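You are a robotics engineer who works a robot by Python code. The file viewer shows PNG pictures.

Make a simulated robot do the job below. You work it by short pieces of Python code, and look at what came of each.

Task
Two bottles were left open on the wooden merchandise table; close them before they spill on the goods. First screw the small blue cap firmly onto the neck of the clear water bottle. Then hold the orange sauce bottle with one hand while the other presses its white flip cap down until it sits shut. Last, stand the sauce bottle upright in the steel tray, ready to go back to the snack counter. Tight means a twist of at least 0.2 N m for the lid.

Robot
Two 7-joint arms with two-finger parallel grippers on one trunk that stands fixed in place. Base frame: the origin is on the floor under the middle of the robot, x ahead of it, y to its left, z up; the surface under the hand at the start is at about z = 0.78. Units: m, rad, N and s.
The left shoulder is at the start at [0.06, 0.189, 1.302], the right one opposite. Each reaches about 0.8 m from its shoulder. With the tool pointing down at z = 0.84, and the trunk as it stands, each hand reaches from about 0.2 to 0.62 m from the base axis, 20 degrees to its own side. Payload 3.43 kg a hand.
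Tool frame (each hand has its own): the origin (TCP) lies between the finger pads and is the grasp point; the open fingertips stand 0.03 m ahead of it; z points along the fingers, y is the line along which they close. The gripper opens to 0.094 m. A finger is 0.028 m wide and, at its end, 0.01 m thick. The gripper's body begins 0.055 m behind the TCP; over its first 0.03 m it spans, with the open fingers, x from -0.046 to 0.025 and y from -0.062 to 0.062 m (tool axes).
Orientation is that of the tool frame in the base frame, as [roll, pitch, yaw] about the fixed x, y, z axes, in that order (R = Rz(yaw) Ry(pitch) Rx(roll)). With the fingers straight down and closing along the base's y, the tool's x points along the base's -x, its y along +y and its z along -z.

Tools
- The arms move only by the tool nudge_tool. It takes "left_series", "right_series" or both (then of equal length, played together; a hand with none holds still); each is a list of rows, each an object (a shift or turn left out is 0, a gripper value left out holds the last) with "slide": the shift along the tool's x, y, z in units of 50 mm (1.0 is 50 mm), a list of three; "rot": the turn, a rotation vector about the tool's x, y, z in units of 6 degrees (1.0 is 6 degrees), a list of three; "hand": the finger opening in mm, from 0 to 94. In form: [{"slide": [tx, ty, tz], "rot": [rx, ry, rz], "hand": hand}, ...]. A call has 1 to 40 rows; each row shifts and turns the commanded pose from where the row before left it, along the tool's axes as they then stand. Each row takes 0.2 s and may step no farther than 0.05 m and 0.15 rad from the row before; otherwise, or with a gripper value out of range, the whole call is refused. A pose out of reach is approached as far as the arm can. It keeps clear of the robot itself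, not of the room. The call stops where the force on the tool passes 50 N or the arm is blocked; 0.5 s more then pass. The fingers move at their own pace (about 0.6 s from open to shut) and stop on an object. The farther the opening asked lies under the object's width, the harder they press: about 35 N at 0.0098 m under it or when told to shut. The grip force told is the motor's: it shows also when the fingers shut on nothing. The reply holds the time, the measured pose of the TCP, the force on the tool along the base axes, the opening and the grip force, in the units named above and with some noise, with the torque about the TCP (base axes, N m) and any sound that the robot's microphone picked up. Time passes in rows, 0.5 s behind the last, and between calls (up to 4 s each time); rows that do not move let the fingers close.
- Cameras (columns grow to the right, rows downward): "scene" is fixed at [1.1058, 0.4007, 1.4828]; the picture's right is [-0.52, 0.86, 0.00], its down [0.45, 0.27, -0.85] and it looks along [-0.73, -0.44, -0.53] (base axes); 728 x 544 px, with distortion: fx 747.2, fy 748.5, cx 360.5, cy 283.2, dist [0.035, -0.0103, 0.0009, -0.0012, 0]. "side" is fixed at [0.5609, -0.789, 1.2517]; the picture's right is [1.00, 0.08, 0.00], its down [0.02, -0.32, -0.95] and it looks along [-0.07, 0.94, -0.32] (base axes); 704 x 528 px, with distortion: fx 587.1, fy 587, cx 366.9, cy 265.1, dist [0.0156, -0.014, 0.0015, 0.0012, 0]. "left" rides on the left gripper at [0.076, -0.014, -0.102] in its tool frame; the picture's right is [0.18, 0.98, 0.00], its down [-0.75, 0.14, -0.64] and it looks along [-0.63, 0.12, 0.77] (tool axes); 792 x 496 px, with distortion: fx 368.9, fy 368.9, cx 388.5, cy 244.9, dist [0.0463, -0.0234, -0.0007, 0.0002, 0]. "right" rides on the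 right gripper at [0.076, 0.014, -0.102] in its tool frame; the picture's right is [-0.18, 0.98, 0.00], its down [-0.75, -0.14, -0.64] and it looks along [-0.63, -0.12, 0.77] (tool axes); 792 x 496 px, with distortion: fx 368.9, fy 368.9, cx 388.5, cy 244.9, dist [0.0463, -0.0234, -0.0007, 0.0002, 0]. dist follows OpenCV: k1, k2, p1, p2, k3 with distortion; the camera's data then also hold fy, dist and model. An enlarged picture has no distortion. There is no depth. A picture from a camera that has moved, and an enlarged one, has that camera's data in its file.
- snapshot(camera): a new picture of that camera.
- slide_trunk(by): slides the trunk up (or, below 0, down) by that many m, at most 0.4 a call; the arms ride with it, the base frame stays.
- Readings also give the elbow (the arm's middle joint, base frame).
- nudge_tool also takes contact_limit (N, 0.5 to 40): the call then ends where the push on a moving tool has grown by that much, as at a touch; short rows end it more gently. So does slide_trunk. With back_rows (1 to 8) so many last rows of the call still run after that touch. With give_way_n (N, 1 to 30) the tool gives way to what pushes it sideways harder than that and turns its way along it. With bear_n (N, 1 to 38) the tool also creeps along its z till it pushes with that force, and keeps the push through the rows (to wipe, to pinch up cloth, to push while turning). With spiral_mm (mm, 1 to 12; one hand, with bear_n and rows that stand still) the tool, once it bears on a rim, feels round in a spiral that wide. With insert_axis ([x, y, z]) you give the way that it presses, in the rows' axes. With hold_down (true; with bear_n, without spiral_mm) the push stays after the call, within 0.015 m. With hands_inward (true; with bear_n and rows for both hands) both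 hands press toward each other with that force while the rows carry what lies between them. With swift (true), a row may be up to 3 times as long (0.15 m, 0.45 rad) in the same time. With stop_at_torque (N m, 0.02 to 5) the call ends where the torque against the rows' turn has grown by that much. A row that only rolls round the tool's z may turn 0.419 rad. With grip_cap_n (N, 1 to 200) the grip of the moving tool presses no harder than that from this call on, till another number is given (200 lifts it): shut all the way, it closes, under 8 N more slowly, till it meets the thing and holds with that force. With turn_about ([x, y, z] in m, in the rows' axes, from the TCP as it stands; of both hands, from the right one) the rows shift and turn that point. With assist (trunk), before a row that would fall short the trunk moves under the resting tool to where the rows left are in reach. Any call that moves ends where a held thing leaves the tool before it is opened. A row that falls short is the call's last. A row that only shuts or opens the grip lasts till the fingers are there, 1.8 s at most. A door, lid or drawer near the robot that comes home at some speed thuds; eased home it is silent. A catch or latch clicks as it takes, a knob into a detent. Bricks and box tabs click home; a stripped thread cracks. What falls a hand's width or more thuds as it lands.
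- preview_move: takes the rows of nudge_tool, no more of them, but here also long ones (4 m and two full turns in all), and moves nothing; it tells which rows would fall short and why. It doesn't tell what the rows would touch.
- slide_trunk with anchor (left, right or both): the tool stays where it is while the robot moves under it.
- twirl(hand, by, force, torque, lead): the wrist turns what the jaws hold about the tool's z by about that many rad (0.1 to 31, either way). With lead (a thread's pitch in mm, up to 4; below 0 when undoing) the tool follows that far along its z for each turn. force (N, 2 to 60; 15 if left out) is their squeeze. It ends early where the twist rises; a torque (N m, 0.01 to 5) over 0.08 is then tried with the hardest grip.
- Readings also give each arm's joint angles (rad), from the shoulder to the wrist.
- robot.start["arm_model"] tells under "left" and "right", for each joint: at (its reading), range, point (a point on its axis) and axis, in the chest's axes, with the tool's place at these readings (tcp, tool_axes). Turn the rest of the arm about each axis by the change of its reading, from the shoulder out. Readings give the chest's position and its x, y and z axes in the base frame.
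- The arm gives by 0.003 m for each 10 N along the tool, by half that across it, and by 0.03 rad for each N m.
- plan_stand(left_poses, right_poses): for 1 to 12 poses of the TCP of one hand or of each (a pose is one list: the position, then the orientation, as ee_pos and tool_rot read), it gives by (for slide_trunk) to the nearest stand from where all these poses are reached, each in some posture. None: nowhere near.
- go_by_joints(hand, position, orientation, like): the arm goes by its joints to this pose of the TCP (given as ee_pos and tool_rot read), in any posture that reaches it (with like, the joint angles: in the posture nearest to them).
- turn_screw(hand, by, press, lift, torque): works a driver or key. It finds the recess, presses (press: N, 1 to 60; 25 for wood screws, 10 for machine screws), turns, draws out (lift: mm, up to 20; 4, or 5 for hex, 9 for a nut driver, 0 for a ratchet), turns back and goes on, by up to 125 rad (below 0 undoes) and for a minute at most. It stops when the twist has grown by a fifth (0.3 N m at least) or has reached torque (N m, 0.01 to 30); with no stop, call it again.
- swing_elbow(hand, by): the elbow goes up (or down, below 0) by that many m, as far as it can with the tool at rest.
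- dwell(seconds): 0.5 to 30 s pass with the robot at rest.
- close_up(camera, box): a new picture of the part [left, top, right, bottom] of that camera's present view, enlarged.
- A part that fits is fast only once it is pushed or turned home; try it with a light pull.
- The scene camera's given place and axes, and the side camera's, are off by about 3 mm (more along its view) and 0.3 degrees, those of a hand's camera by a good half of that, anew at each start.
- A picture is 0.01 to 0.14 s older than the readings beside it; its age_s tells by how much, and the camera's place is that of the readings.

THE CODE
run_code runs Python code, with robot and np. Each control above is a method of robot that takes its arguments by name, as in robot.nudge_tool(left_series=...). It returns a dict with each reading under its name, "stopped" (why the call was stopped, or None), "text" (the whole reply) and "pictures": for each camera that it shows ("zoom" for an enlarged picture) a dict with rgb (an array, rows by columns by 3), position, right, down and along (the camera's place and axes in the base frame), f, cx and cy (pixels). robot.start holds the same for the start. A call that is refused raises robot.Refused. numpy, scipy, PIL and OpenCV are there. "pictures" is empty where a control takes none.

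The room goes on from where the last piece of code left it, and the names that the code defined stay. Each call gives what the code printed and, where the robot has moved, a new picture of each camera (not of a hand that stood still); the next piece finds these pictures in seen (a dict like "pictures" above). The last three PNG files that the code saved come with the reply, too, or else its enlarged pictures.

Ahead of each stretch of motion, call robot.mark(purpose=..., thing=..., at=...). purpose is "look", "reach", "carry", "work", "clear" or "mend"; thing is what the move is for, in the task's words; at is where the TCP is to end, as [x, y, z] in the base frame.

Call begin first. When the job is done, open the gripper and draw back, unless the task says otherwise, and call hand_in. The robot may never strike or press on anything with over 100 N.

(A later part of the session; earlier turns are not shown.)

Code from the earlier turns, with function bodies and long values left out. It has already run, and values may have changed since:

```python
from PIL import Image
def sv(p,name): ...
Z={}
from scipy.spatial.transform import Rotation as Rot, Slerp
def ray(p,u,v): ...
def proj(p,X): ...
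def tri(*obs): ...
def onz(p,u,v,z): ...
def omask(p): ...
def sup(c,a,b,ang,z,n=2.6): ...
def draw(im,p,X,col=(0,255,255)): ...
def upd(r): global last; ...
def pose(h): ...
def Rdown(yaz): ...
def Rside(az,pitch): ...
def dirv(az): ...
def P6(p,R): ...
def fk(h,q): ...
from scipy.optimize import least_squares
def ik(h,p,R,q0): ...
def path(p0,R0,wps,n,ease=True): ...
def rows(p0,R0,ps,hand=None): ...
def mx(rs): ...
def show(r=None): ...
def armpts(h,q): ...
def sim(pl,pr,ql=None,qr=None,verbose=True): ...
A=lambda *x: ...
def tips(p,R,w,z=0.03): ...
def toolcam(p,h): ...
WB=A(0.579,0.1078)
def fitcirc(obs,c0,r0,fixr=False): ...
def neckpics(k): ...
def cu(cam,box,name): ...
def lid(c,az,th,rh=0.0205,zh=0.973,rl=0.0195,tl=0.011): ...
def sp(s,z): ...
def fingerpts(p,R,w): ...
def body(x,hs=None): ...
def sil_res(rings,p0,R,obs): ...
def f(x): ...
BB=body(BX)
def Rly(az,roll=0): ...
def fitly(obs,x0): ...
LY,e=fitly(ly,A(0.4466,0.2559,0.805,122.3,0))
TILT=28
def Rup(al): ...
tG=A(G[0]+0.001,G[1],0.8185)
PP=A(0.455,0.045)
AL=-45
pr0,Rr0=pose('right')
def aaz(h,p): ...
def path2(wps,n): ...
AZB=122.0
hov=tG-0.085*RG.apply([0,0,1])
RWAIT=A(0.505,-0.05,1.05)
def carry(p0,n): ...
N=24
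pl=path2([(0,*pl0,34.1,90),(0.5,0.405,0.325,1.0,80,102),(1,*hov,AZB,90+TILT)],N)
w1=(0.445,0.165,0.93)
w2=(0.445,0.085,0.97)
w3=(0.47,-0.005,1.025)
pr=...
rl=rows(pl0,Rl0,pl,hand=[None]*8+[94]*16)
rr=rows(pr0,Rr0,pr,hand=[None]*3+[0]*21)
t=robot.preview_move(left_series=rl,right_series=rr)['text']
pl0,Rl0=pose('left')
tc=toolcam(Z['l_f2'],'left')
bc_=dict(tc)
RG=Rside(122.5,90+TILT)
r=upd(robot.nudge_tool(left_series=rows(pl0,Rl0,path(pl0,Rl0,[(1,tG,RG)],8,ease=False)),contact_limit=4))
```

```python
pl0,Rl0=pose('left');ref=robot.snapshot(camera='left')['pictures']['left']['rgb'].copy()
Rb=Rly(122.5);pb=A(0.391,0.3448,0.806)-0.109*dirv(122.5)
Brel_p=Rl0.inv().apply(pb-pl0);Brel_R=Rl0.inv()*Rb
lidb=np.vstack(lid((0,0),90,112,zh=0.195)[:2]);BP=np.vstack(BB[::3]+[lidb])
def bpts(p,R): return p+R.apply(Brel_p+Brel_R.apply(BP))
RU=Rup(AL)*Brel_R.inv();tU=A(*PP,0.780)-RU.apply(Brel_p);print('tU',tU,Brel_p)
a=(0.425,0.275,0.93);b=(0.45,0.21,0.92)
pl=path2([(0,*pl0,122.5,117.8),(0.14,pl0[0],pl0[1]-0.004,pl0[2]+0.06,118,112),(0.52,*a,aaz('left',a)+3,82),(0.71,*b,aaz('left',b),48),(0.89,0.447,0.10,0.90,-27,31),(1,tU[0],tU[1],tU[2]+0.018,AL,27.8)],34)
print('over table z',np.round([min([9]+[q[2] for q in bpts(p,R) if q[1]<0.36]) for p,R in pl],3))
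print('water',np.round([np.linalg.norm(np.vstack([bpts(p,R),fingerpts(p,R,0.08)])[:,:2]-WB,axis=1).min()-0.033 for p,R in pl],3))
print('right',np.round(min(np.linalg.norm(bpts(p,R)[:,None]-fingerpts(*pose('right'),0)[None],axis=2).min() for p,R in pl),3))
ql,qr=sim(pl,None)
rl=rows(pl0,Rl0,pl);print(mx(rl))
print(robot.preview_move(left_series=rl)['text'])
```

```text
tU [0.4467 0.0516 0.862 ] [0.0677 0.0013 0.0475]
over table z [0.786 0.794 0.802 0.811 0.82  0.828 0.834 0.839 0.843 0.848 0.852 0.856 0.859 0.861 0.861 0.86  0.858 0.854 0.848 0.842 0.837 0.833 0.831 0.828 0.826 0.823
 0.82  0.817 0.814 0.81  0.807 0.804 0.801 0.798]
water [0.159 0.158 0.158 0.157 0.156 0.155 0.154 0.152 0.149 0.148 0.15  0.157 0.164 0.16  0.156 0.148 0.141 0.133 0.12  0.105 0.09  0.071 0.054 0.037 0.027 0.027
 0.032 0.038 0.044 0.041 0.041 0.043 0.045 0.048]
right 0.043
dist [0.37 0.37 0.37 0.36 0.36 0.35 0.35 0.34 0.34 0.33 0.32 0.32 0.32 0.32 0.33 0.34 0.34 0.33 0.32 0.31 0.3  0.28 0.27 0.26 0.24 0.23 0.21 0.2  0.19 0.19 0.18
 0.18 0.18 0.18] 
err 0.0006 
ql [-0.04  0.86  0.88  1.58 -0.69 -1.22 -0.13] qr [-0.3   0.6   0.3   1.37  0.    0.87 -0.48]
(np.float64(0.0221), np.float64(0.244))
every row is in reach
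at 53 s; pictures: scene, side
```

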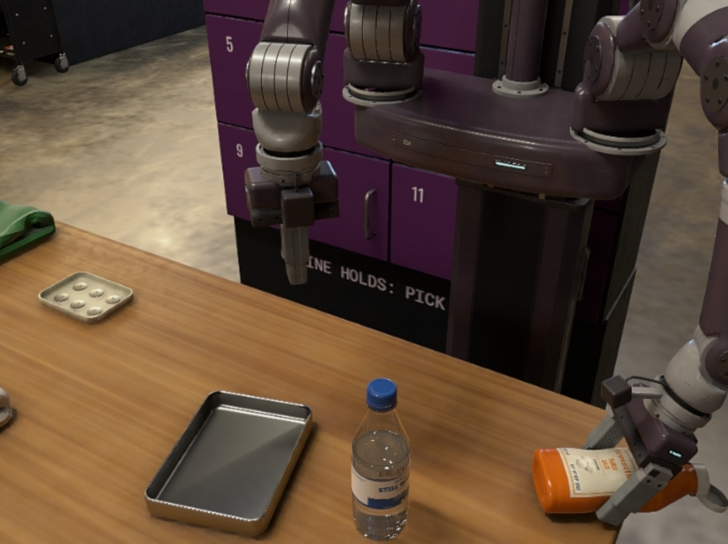

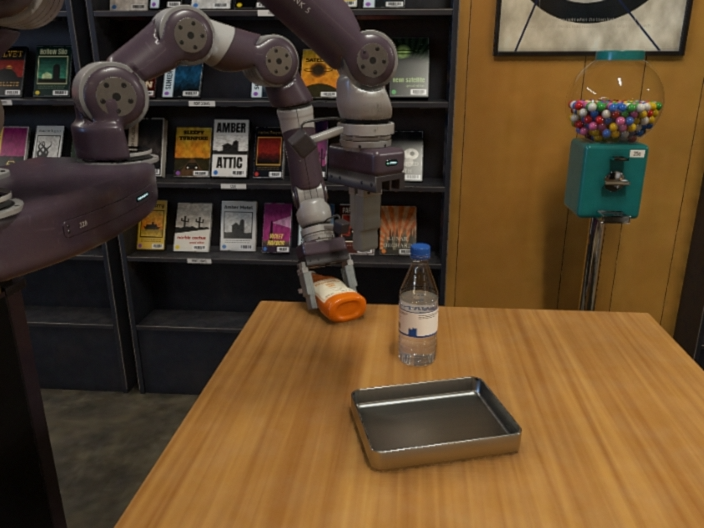

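```python
def resample(p0,R0,dense,n,wrot=0.22):
    al=[(p0,R0)]+dense
    ds=[np.hypot(np.linalg.norm(b[0]-a[0]),wrot*(a[1].inv()*b[1]).magnitude()) for a,b in zip(al,al[1:])]
    S=np.r_[0,np.cumsum(ds)];v=np.minimum(1,np.minimum(np.arange(1,n+1)/3.5,np.arange(n,0,-1)/3.5));u=np.cumsum(v)/v.sum()*S[-1]
    return [al[min(len(al)-1,int(np.argmin(abs(S-x))))] for x in u[:-1]]+[al[-1]]
a=(0.425,0.285,0.93);b=(0.45,0.225,0.92)
dense=path2([(0,*pl0,122.5,117.8),(0.14,pl0[0],pl0[1]-0.004,pl0[2]+0.06,118,112),(0.52,*a,aaz('left',a)+3,82),(0.71,*b,aaz('left',b),46),(0.89,0.445,0.105,0.90,-27,30),(1,tU[0],tU[1],tU[2]+0.018,AL,27.8)],1200)
pl=resample(pl0,Rl0,dense,40);rl=rows(pl0,Rl0,pl);print(mx(rl))
t=robot.preview_move(left_series=rl)['text'];print(t)
if t=='every row is in reach':
    robot.mark(purpose='mend',thing='orange sauce bottle',at=list(map(float,tU)))
    show(robot.nudge_tool(left_series=rl,grip_cap_n=24))
    cu('scene',[280,270,520,490],'sc_u1');cu('side',[240,190,440,400],'sd_u1')
```

```text
(np.float64(0.0197), np.float64(0.116))
every row is in reach
clock: 60.9
left_ee_pos: [0.4448, 0.0518, 0.8827]
left_tool_rot: [-3.13, 1.087, 2.37]
left_contact_force: [0.5, 0.2, -5.1]
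left_ft_torque: [0.0, 0.05, 0.03]
left_gripper_width: 0.0803
left_finger_force: 20.8
left_joint angles: [-0.035, 0.86, 0.887, 1.581, -0.696, -1.229, -0.131]
left_elbow: [0.3281, 0.1778, 1.25]
right_ee_pos: [0.5046, -0.0499, 1.0526]
right_tool_rot: [3.141, -0.004, -2.359]
right_contact_force: [1.2, -0.2, -0.6]
right_ft_torque: [0.0, -0.02, 0.0]
right_gripper_width: 0.0002
right_finger_force: 24.7
right_joint angles: [-0.304, 0.6, 0.307, 1.374, 0.0, 0.859, -0.478]
right_elbow: [0.2838, -0.1186, 1.4099]
left joints allow a turn about the tool's z of: [2.967, -3.142]
trunk travel left (down, up): [-0.777, 0.213]
chest position: [0.0026, 0.0011, 1.2082]
chest axes: [[1.0, 0.0, -0.0025], [0.0, 1.0, -0.0004], [0.0025, 0.0004, 1.0]]
at 61 s; pictures: scene, left, side, sc_u1.png, sd_u1.png
```

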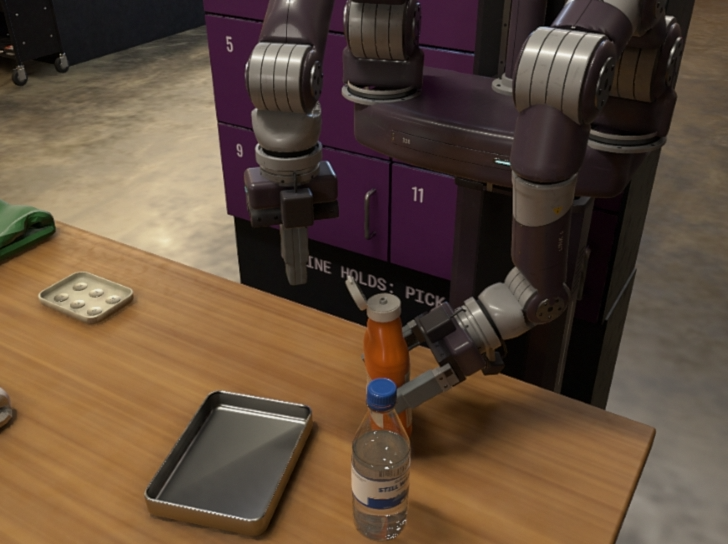

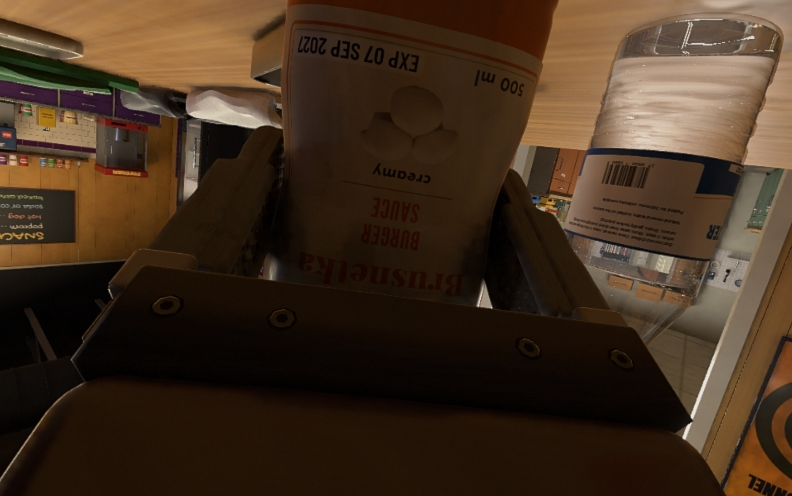

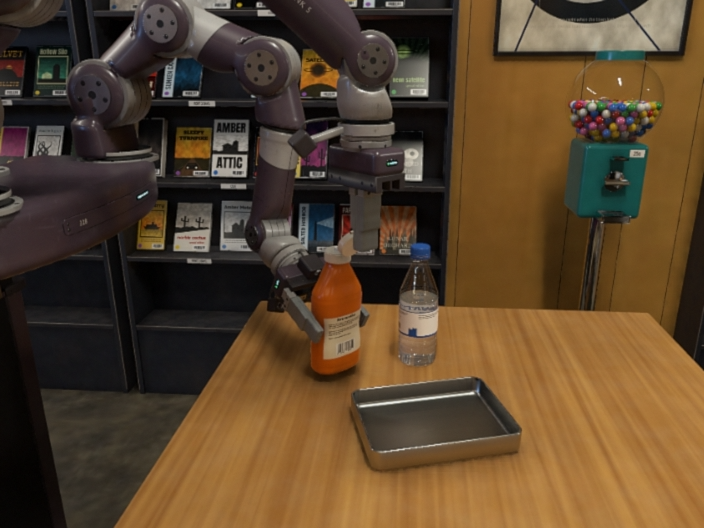

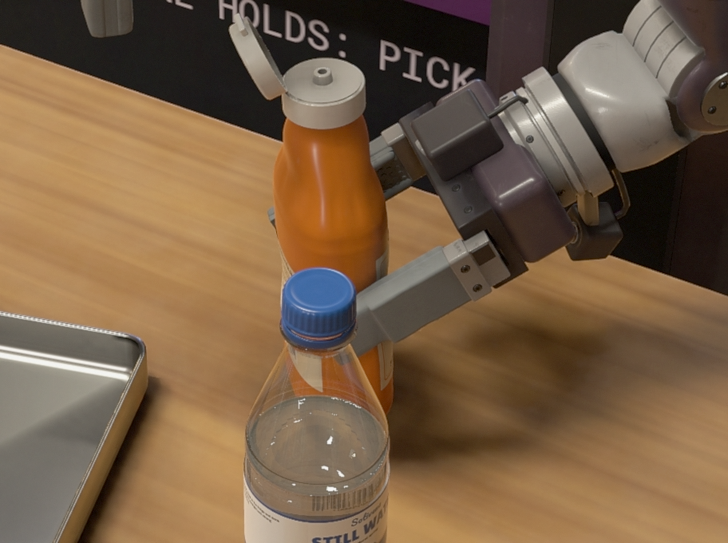

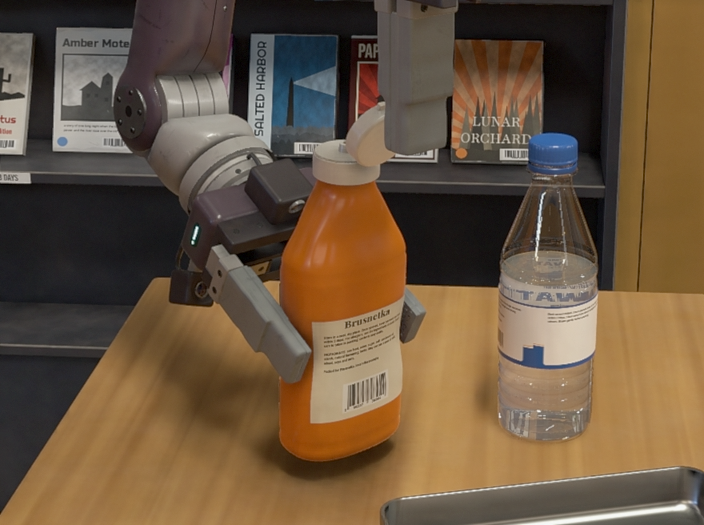

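```python
pl0,Rl0=pose('left')
pb=pl0+Rl0.apply(Brel_p);Rb=Rl0*Brel_R;print(pb,Rb.apply([0,0,1]))
cu('scene',[330,265,440,460],'sc_u2');cu('side',[290,225,390,385],'sd_u2')
r=robot.snapshot(camera='right');Z['r_u2']=r['pictures']['right']
for n in ('sc_u2','sd_u2','r_u2'):
    p=Z[n];im=p['rgb'].copy()
    for X in BB[::9]+[sup((0,0),.0203,.0203,0,0.1928,2)]: draw(im,p,Rb.apply(X)+pb,(0,255,0))
    for X in tips(pl0,Rl0,0.08): draw(im,p,X)
    Image.fromarray(im).save(n+'.png')
```

```text
[0.4529 0.0449 0.8007] [0.0023 0.0041 1.    ]
at 61 s; pictures: sc_u2.png, sd_u2.png, r_u2.png
```

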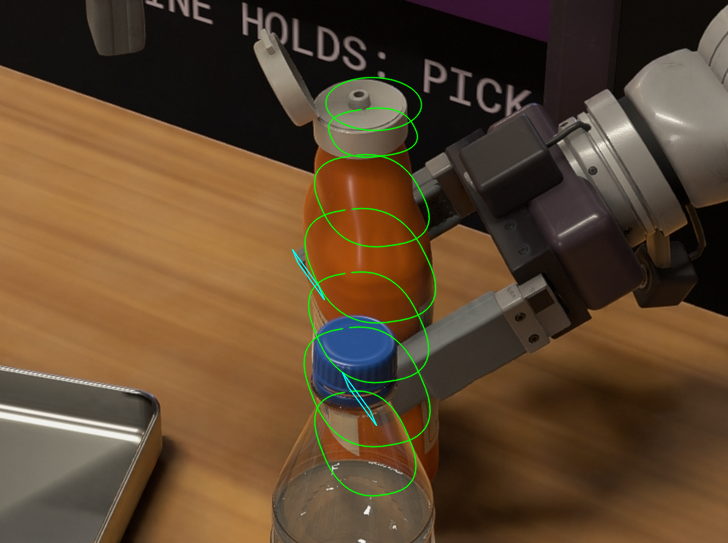

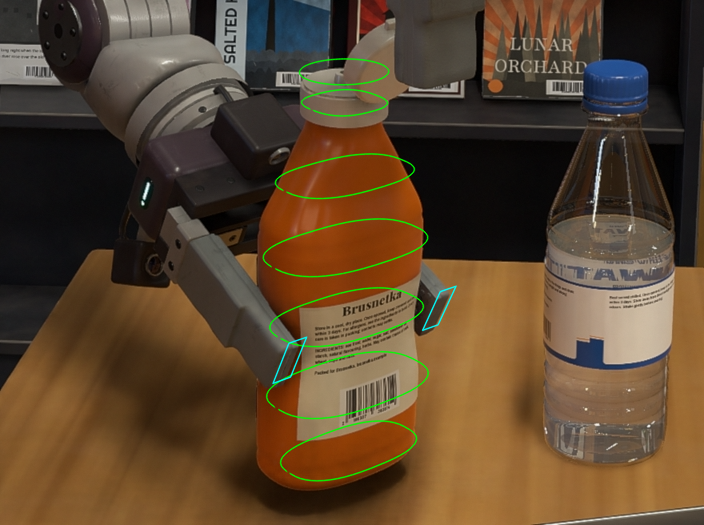

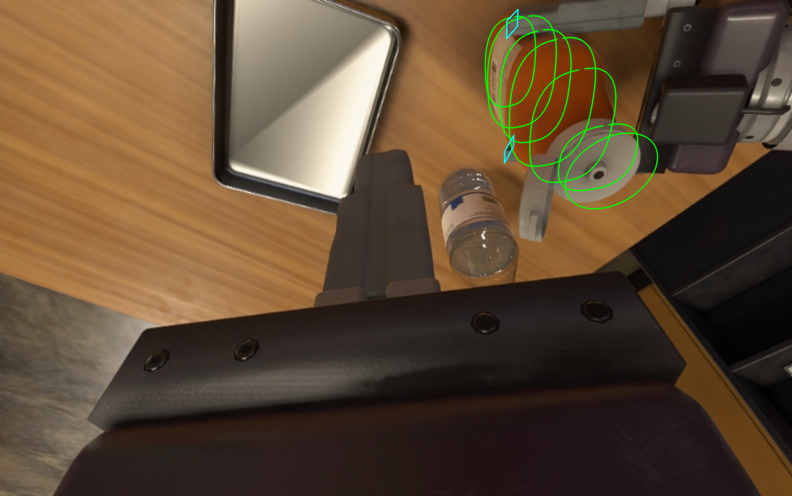

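```python
def edges(n,v,u0,u1):
    im=Z[n]['rgb'].astype(float);row=im[v-1:v+2,u0:u1].mean(0);c=row/(row.sum(1,keepdims=True)+30)
    g=np.linalg.norm(np.gradient(c,axis=0),axis=1);return (u0+int(np.argmax(g)),v)
obs={'sd_u2':[edges('sd_u2',v,250,266) for v in (410,430,450)]+[edges('sd_u2',v,408,424) for v in (415,430)]+[edges('sd_u2',v,415,430) for v in (225,240)]+[edges('sd_u2',v,251,265) for v in (245,)]+[edges('sd_u2',150,285,300),edges('sd_u2',150,388,402),(305,490),(350,483),(385,469)],
'sc_u2':[edges('sc_u2',v,430,446) for v in (455,465)]+[edges('sc_u2',v,297,311) for v in (225,240)]+[edges('sc_u2',v,426,440) for v in (250,270)]+[edges('sc_u2',160,309,322),edges('sc_u2',160,403,416)]}
print(obs)
nz=tri(('sc_u2',359,94),('r_u2',598.5,174.5));print(nz)
def f(x):
    R=Rot.from_rotvec([x[3],x[4],0])*Rup(AL)
    top=x[:3]+R.apply([0,0,0.1993])
    return np.r_[sil_res(BB,x[:3],R,obs),(proj(Z['sc_u2'],top)[0]-[359,94])/2.3,(proj(Z['sd_u2'],x[:3]+R.apply([0,0,0.186]))[0,0]-344.5)/2.3]
st=A(1e-4,1e-4,1e-4,1e-3,1e-3)
s=least_squares(f,np.r_[pb,0.04,0.03],x_scale=st,jac=lambda x:np.stack([(f(x+e*st)-f(x-e*st))/(2*(e@st)) for e in np.eye(5)],1))
print(s.x,np.round(s.fun,1));TL_=Rot.from_rotvec([s.x[3],s.x[4],0]);ax=TL_.apply([0,0,1]);print('lean fwd',np.degrees(ax@dirv(AL)),'side',np.degrees(ax@dirv(AL+90)))
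```

```text
{'sd_u2': [(255, 410), (257, 430), (258, 450), (414, 415), (413, 430), (423, 225), (424, 240), (257, 245), (290, 150), (396, 150), (305, 490), (350, 483), (385, 469)], 'sc_u2': [(440, 455), (439, 465), (303, 225), (305, 240), (430, 250), (432, 270), (312, 160), (410, 160)]}
(array([0.4559, 0.0395, 0.997 ]), [0.6, 0.6])
[0.4463 0.0488 0.7946 0.0503 0.0395] [-0.6  0.5  0.7  1.2  1.2 -0.4 -1.1 -0.1 -0.8 -1.  -0.3 -1.3 -1.8 -0.6 -0.6  0.4  0.9  0.4  0.3 -2.4 -1.9 -0.4  2.3 -0.6]
lean fwd 3.634103783892096 side -0.4351764452568755
at 61 s; pictures: none, as the robot has not moved
```

```python
pl0,Rl0=pose('left')
RU=Rot.from_rotvec(-0.96*A(s.x[3],s.x[4],0))*Rl0;sl=Slerp([0,1],Rot.concatenate([Rl0,RU]))
ps=[(pl0+A(0,0,-z),sl(k)) for z,k in ((0.003,0.4),(0.007,0.8),(0.010,1),(0.0125,1),(0.0145,1),(0.016,1),(0.0175,1),(0.019,1),(0.0205,1),(0.022,1),(0.0235,1))]
robot.mark(purpose='mend',thing='orange sauce bottle',at=list(map(float,pl0+A(0,0,-0.016))))
show(robot.nudge_tool(left_series=rows(pl0,Rl0,ps),contact_limit=5))
cu('scene',[330,275,420,342],'sc_u3');cu('side',[305,228,385,288],'sd_u3');cu('right',[480,80,680,240],'r_u3')
```

```text
clock: 63.4
left_ee_pos: [0.4454, 0.0518, 0.8638]
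left_tool_rot: [-3.125, 1.146, 2.373]
left_contact_force: [-0.2, 0.2, -4.9]
left_ft_torque: [0.03, 0.0, 0.01]
left_gripper_width: 0.0803
left_finger_force: 20.6
left_joint angles: [-0.024, 0.962, 0.895, 1.491, -0.71, -1.3, -0.141]
left_elbow: [0.3336, 0.1824, 1.2195]
right_ee_pos: [0.5047, -0.05, 1.0526]
right_tool_rot: [3.141, -0.004, -2.359]
right_contact_force: [0.1, 0.0, -0.4]
right_ft_torque: [0.03, -0.06, 0.04]
right_gripper_width: 0.0002
right_finger_force: 25.1
right_joint angles: [-0.304, 0.602, 0.307, 1.374, 0.0, 0.86, -0.48]
right_elbow: [0.2844, -0.1186, 1.4106]
left joints allow a turn about the tool's z of: [2.967, -3.142]
trunk travel left (down, up): [-0.78, 0.21]
chest position: [0.0026, 0.001, 1.2082]
chest axes: [[1.0, 0.0, -0.0025], [0.0, 1.0, -0.0004], [0.0025, 0.0004, 1.0]]
stopped in row 10 (left hand): the force on the tool changed by as much as was asked; the commanded pose now lies on the row's line, as far along as the tool got
at 63 s; pictures: scene, left, side, sc_u3.png, sd_u3.png, r_u3.png
```

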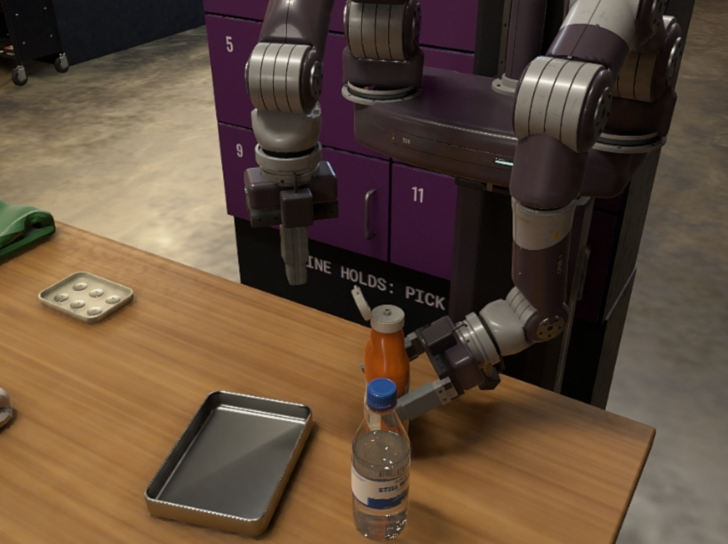

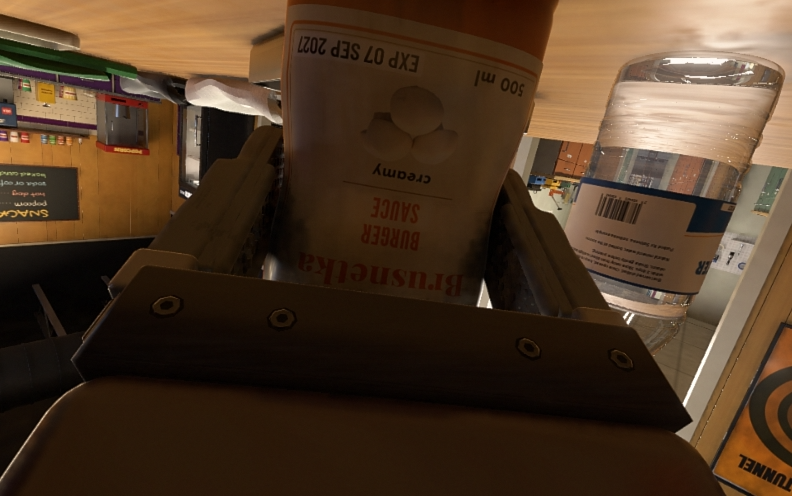

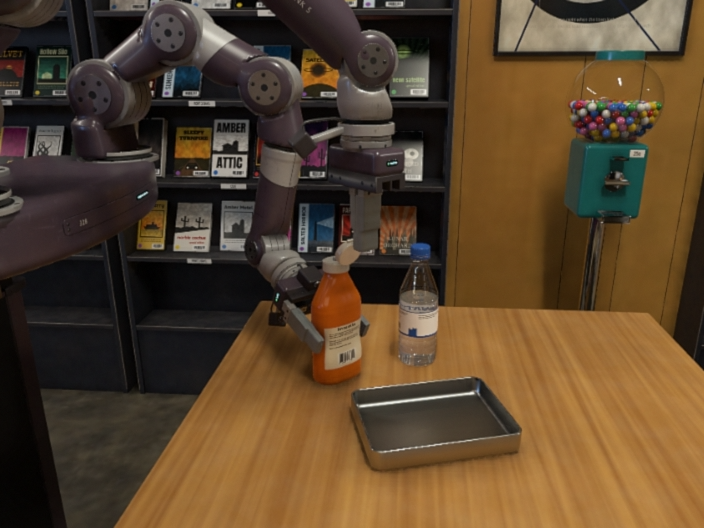

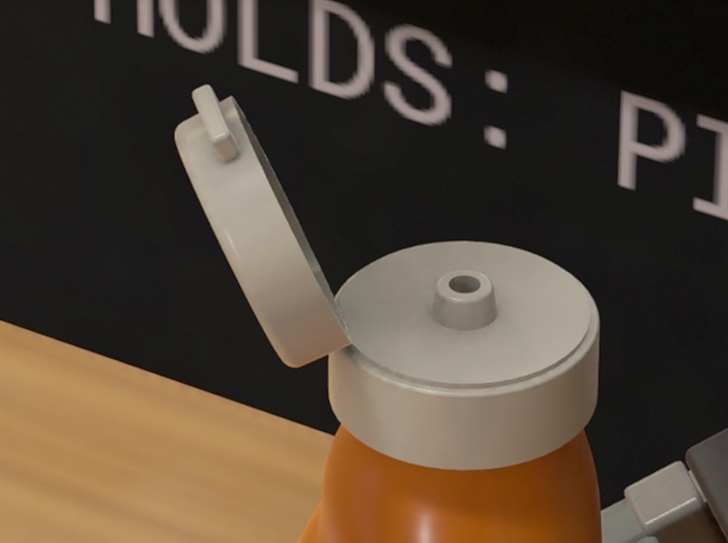

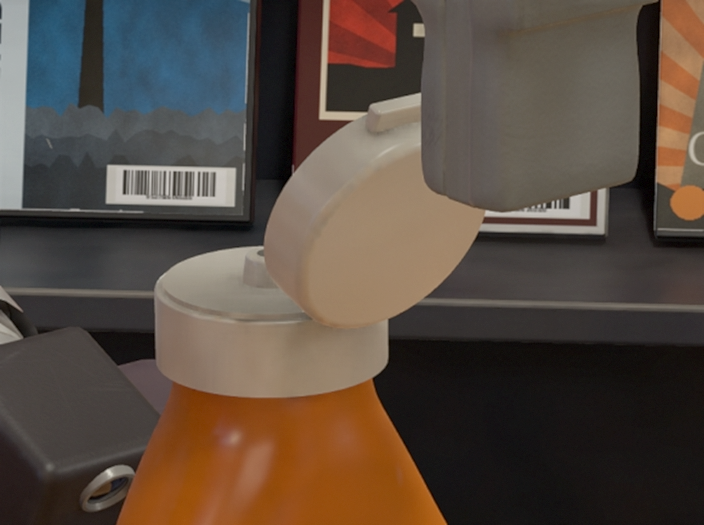

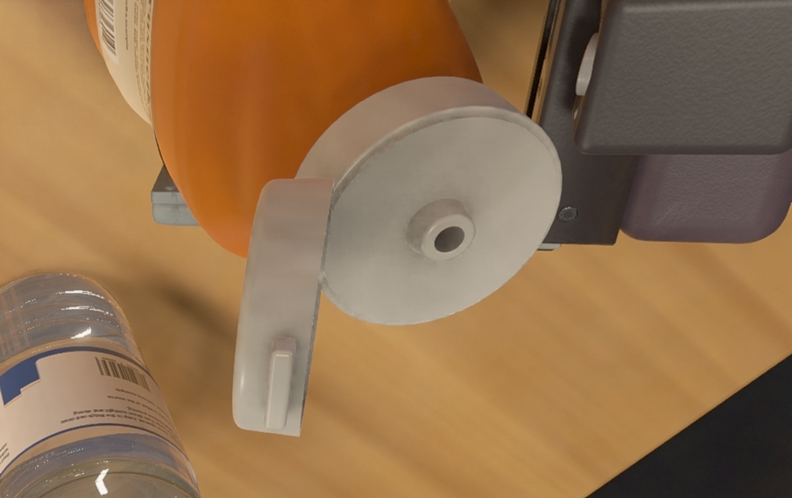

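```python
pr0,Rr0=pose('right')
def basecam(p,h,P,R):
    tc=toolcam(p,h);q=dict(tc);q['position']=P+R.apply(tc['position'])
    for k in ('right','down','along'): q[k]=R.apply(tc[k])
    return q
Z['r_u3b']=basecam(Z['r_u3'],'right',pr0,Rr0)
print('noz',tri(('sc_u3',464,284),('r_u3b',449,239)),tri(('sc_u3',464,284),('sd_u3',271,253)),tri(('r_u3b',449,239),('sd_u3',271,253)))
print('tab',tri(('sc_u3',210,112),('r_u3b',278,390)),tri(('sc_u3',210,112),('sd_u3',406,101)))
nz=tri(('sc_u3',464,284),('sd_u3',271,253))[0]
cu('scene',[255,225,415,345],'sc_u4')
out=[]
for n in ('sc_u4','sd_u3','r_u3b'):
    p=Z[n];im=p['rgb'].copy();a,b,H,e1,e3=lid(nz,AL,115,rh=0.0205,zh=nz[2]-0.0052,rl=0.0203,tl=0.0095)
    draw(im,p,a);draw(im,p,b,(255,0,0));draw(im,p,sup(nz,.0203,.0203,0,nz[2]-0.0065,2),(0,0,255))
    if n!='r_u3b':
        for X in tips(pr0,Rr0,0): draw(im,p,X)
    Image.fromarray(im).save(n+'.png')
```

```text
noz (array([0.4528, 0.0434, 0.9802]), [1.0, 1.0]) (array([0.4505, 0.0427, 0.9786]), [0.6, 0.6]) (array([0.4522, 0.0433, 0.9784]), [1.4, 1.4])
tab (array([0.479 , 0.0154, 1.0157]), [0.8, 0.8]) (array([0.477 , 0.0149, 1.0144]), [0.4, 0.4])
at 63 s; pictures: sc_u4.png, sd_u3.png, r_u3b.png
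```

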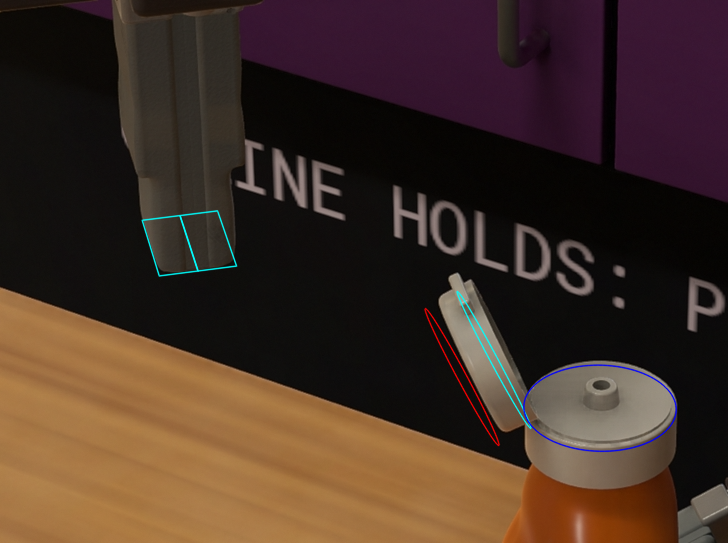

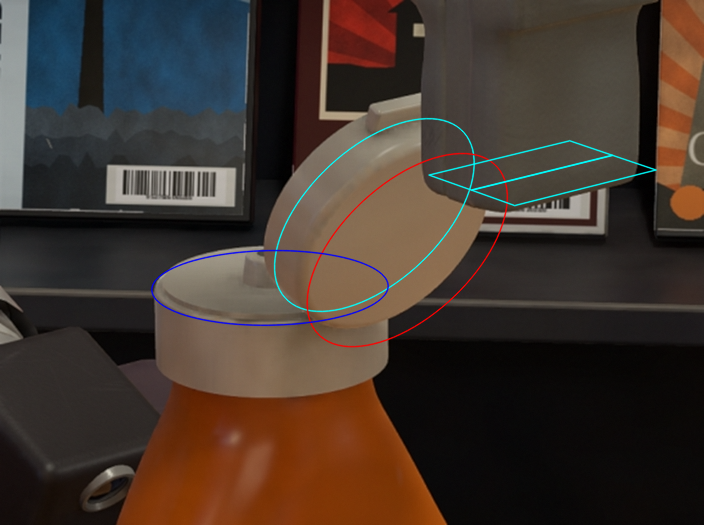

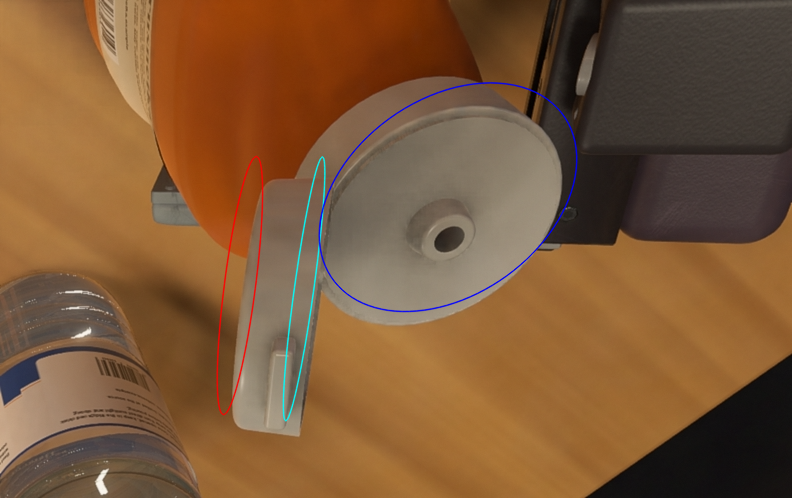

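```python
pl0,Rl0=pose('left');pr0,Rr0=pose('right')
C=A(0.4526,0.0434);U=dirv(-46)
def sp(s,z): return A(*C,z+0.030)+s*U
W=[sp(0.078,1.008),sp(0.055,1.003),sp(0.03,1.003),sp(0.015,1.002),sp(0.005,0.999),sp(-0.001,0.994),sp(-0.004,0.989)]
T=[0.14,0.26,0.46,0.62,0.76,0.88,1]
pr=path(pr0,Rr0,[(t,w,Rr0) for t,w in zip(T,W)],16,ease=False)
pl=[(pl0+A(0,0,-0.0012),Rl0)]*16
robot.mark(purpose='work',thing='white flip cap',at=list(map(float,sp(-0.004,0.982))))
show(robot.nudge_tool(left_series=rows(pl0,Rl0,pl),right_series=rows(pr0,Rr0,pr)))
cu('scene',[340,275,430,342],'sc_u5');cu('side',[300,232,380,292],'sd_u5');cu('right',[290,90,490,240],'r_u5')
```

```text
clock: 66.8
left_ee_pos: [0.4455, 0.0521, 0.8626]
left_tool_rot: [-3.124, 1.148, 2.375]
left_contact_force: [-0.3, 0.9, -0.3]
left_ft_torque: [-0.03, -0.04, -0.01]
left_gripper_width: 0.0803
left_finger_force: 20.7
left_joint angles: [-0.023, 0.941, 0.897, 1.508, -0.712, -1.302, -0.14]
left_elbow: [0.3316, 0.1813, 1.2212]
right_ee_pos: [0.4508, 0.0474, 1.0199]
right_tool_rot: [3.141, -0.004, -2.359]
right_contact_force: [0.7, -0.1, -0.2]
right_ft_torque: [-0.01, 0.03, -0.01]
right_gripper_width: 0.0002
right_finger_force: 25.0
right_joint angles: [-0.545, 0.606, 0.36, 1.401, 0.0, 0.775, -0.239]
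right_elbow: [0.2634, -0.0627, 1.3927]
left joints allow a turn about the tool's z of: [2.967, -3.142]
right joints allow a turn about the tool's z of: [3.142, -2.618]
trunk travel left (down, up): [-0.774, 0.216]
chest position: [0.0033, 0.0007, 1.2024]
chest axes: [[1.0, 0.0, -0.0019], [0.0, 1.0, -0.0007], [0.0019, 0.0007, 1.0]]
at 67 s; pictures: scene, right, side, sc_u5.png, sd_u5.png, r_u5.png
```

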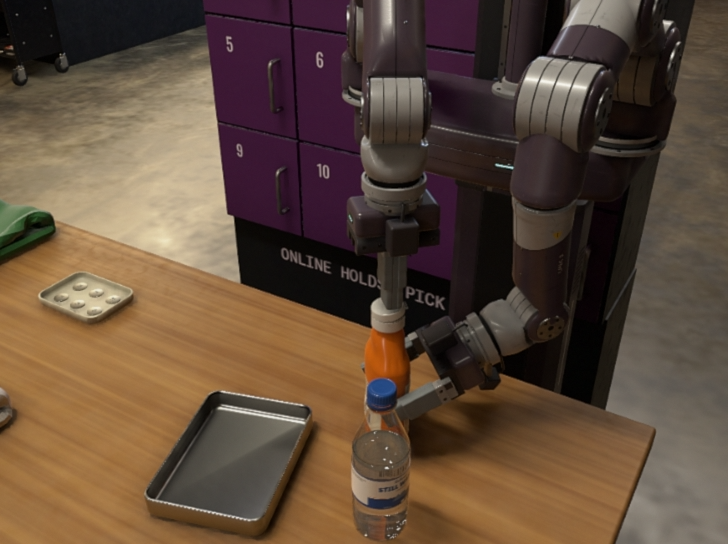

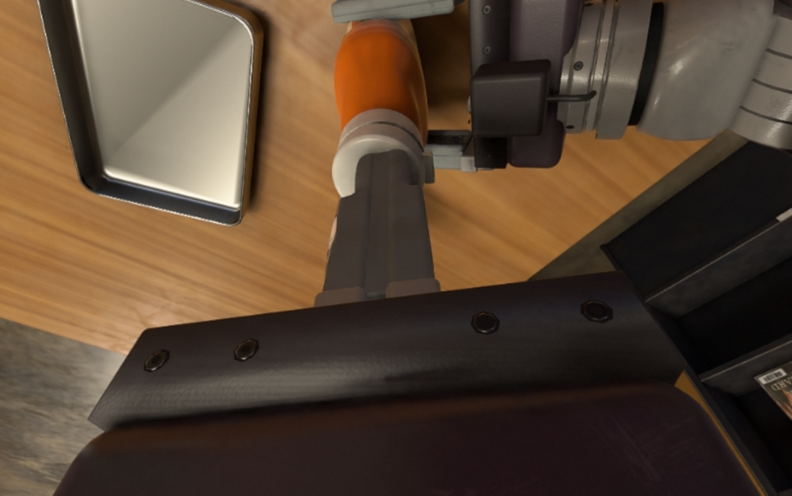

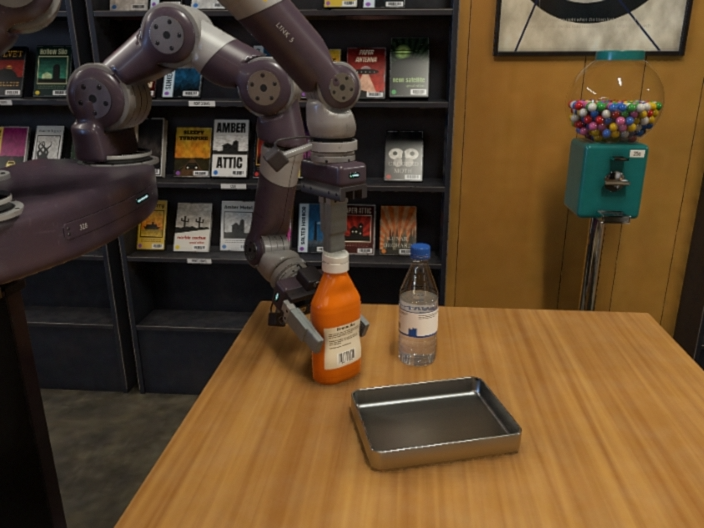

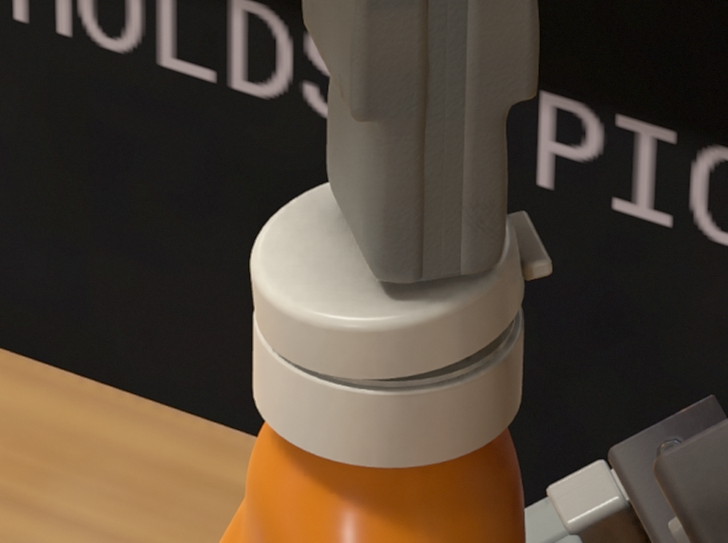

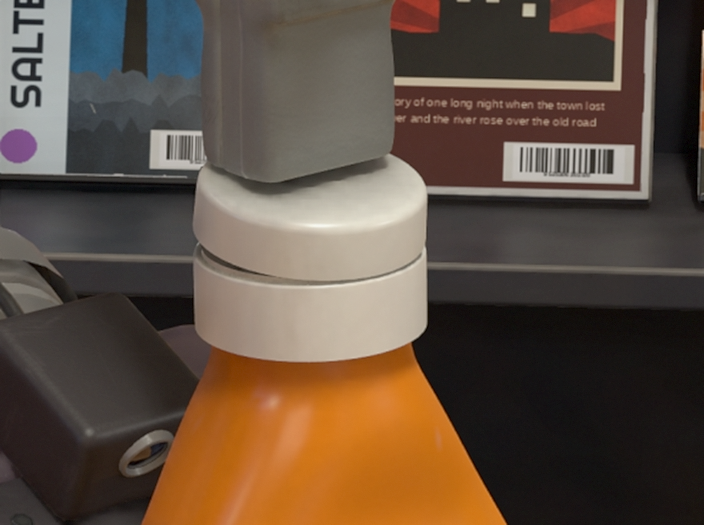

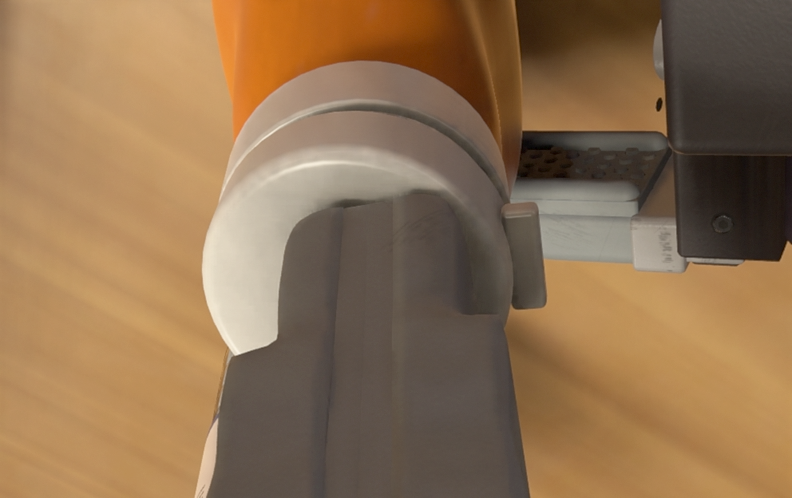

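```python
robot.mark(purpose='work',thing='white flip cap',at=list(map(float,sp(-0.004,0.984))))
show(robot.nudge_tool(right_series=[{'slide':[0,0,0]}]*7,bear_n=22))
cu('scene',[340,275,430,342],'sc_u6');cu('side',[300,232,380,292],'sd_u6');cu('right',[290,90,490,240],'r_u6')
```

```text
clock: 68.4
left_ee_pos: [0.4456, 0.0521, 0.8626]
left_tool_rot: [-3.12, 1.148, 2.378]
left_contact_force: [2.2, 2.2, -2.8]
left_mean force: [2.33, 2.08, -2.43]
left_ft_torque: [-0.06, 0.11, -0.03]
left_gripper_width: 0.0803
left_finger_force: 20.9
left_joint angles: [-0.021, 0.946, 0.894, 1.503, -0.716, -1.295, -0.134]
left_elbow: [0.3318, 0.1814, 1.2212]
right_ee_pos: [0.4503, 0.0478, 1.0144]
right_tool_rot: [-3.141, -0.002, -2.359]
right_contact_force: [-3.5, -3.8, 21.1]
right_mean force: [-2.91, -2.43, 17.04]
right_ft_torque: [-0.09, 0.13, 0.0]
right_gripper_width: 0.0002
right_finger_force: 25.4
right_joint angles: [-0.543, 0.618, 0.363, 1.396, 0.0, 0.766, -0.241]
right_elbow: [0.2668, -0.06, 1.3917]
right joints allow a turn about the tool's z of: [3.142, -2.618]
trunk travel left (down, up): [-0.774, 0.216]
chest position: [0.0004, 0.0004, 1.2027]
chest axes: [[1.0, 0.0, -0.0001], [0.0, 1.0, -0.0002], [0.0001, 0.0002, 1.0]]
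heard: click
at 68 s; pictures: scene, right, side, sc_u6.png, sd_u6.png, r_u6.png
```

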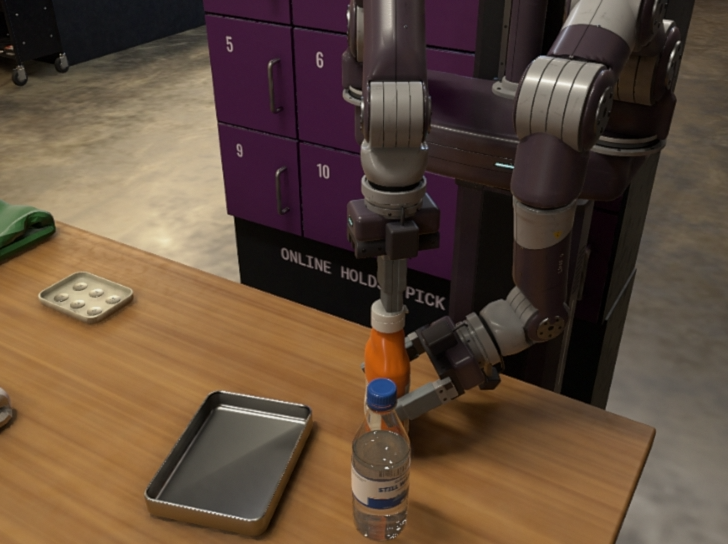

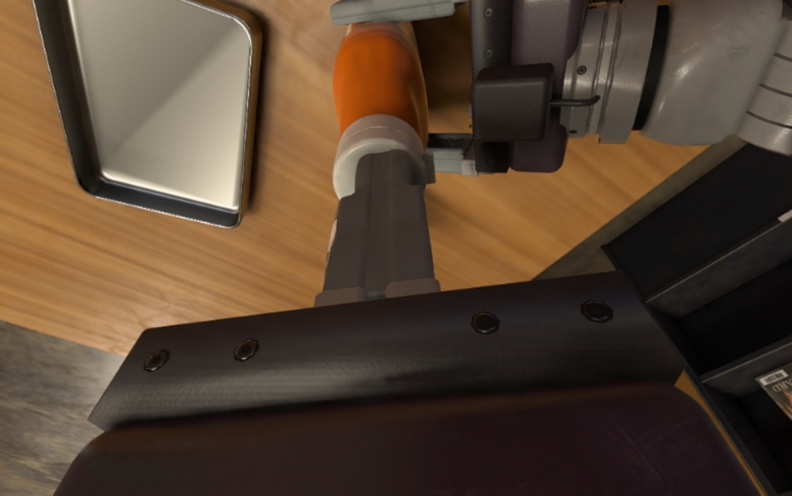

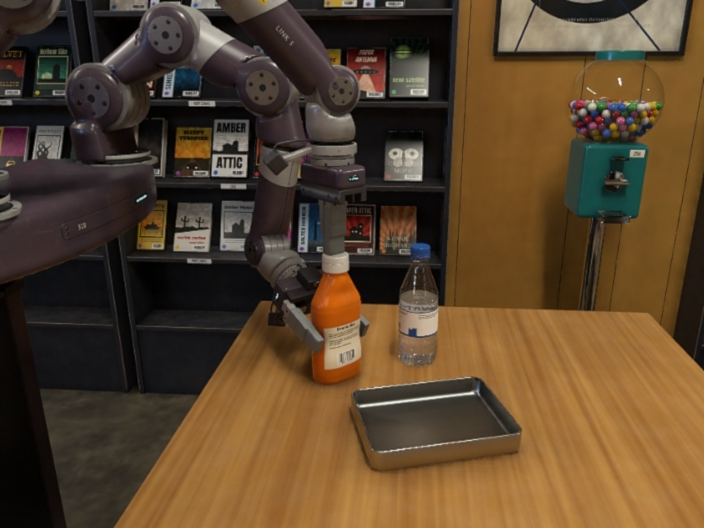

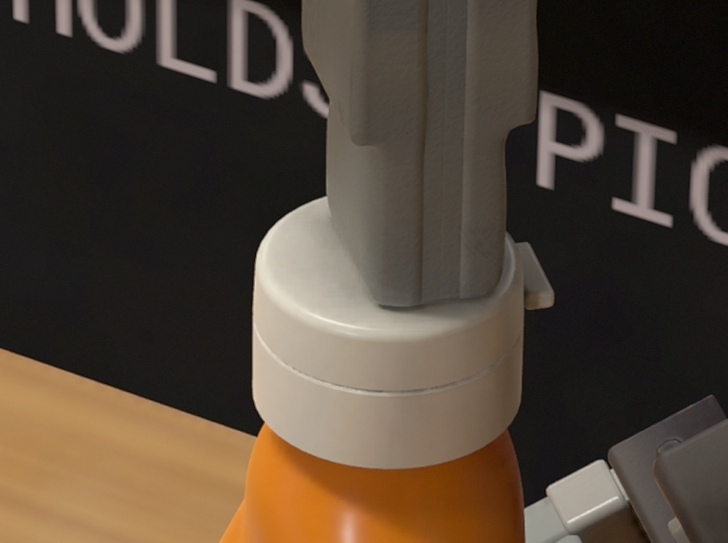

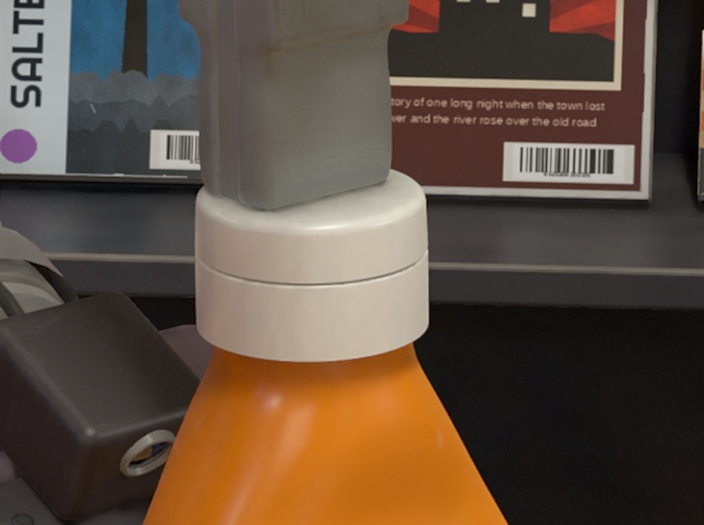

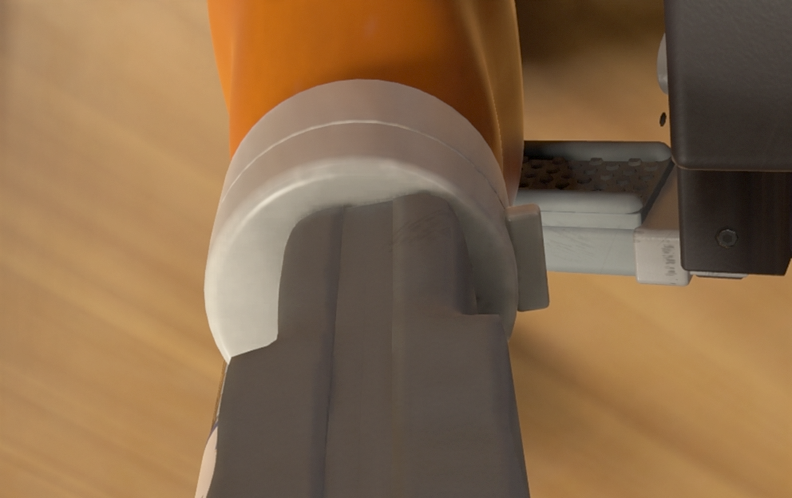

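```python
pr0,Rr0=pose('right');far=A(0.39,-0.17,1.09)
pr=path(pr0,Rr0,[(0.28,pr0+A(0,0,0.035),Rr0),(1,far,Rr0)],12)
rr=rows(pr0,Rr0,pr,hand=[None]*6+[94]*6);print(mx(rr))
t=robot.preview_move(right_series=rr)['text'];print(t)
if t=='every row is in reach':
    robot.mark(purpose='clear',thing='white flip cap',at=list(map(float,far)))
    show(robot.nudge_tool(right_series=rr))
    cu('scene',[340,275,430,342],'sc_u7');cu('side',[300,232,380,292],'sd_u7');cu('side',[240,220,540,480],'sd_u8')
```

```text
(np.float64(0.0404), np.float64(0.0))
every row is in reach
clock: 71.3
left_ee_pos: [0.4455, 0.0516, 0.8626]
left_tool_rot: [-3.127, 1.147, 2.375]
left_contact_force: [1.1, 0.5, -1.6]
left_ft_torque: [-0.03, 0.03, 0.01]
left_gripper_width: 0.0803
left_finger_force: 20.7
left_joint angles: [-0.023, 0.942, 0.897, 1.506, -0.712, -1.3, -0.14]
left_elbow: [0.3334, 0.1832, 1.2175]
right_ee_pos: [0.3902, -0.1731, 1.0818]
right_tool_rot: [3.135, 0.0, -2.356]
right_contact_force: [0.0, 0.0, 0.1]
right_ft_torque: [0.02, 0.0, 0.03]
right_gripper_width: 0.0943
right_finger_force: 0.2
right_joint angles: [-0.045, 0.106, 0.461, 1.89, 0.005, 0.686, -0.742]
right_elbow: [0.1913, -0.1831, 1.4786]
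right joints allow a turn about the tool's z of: [3.665, -2.269]
trunk travel left (down, up): [-0.775, 0.215]
chest position: [0.0032, -0.0003, 1.2028]
chest axes: [[1.0, 0.0, -0.0016], [0.0, 1.0, 0.0001], [0.0016, -0.0001, 1.0]]
at 71 s; pictures: scene, right, side, sc_u7.png, sd_u7.png, sd_u8.png
```

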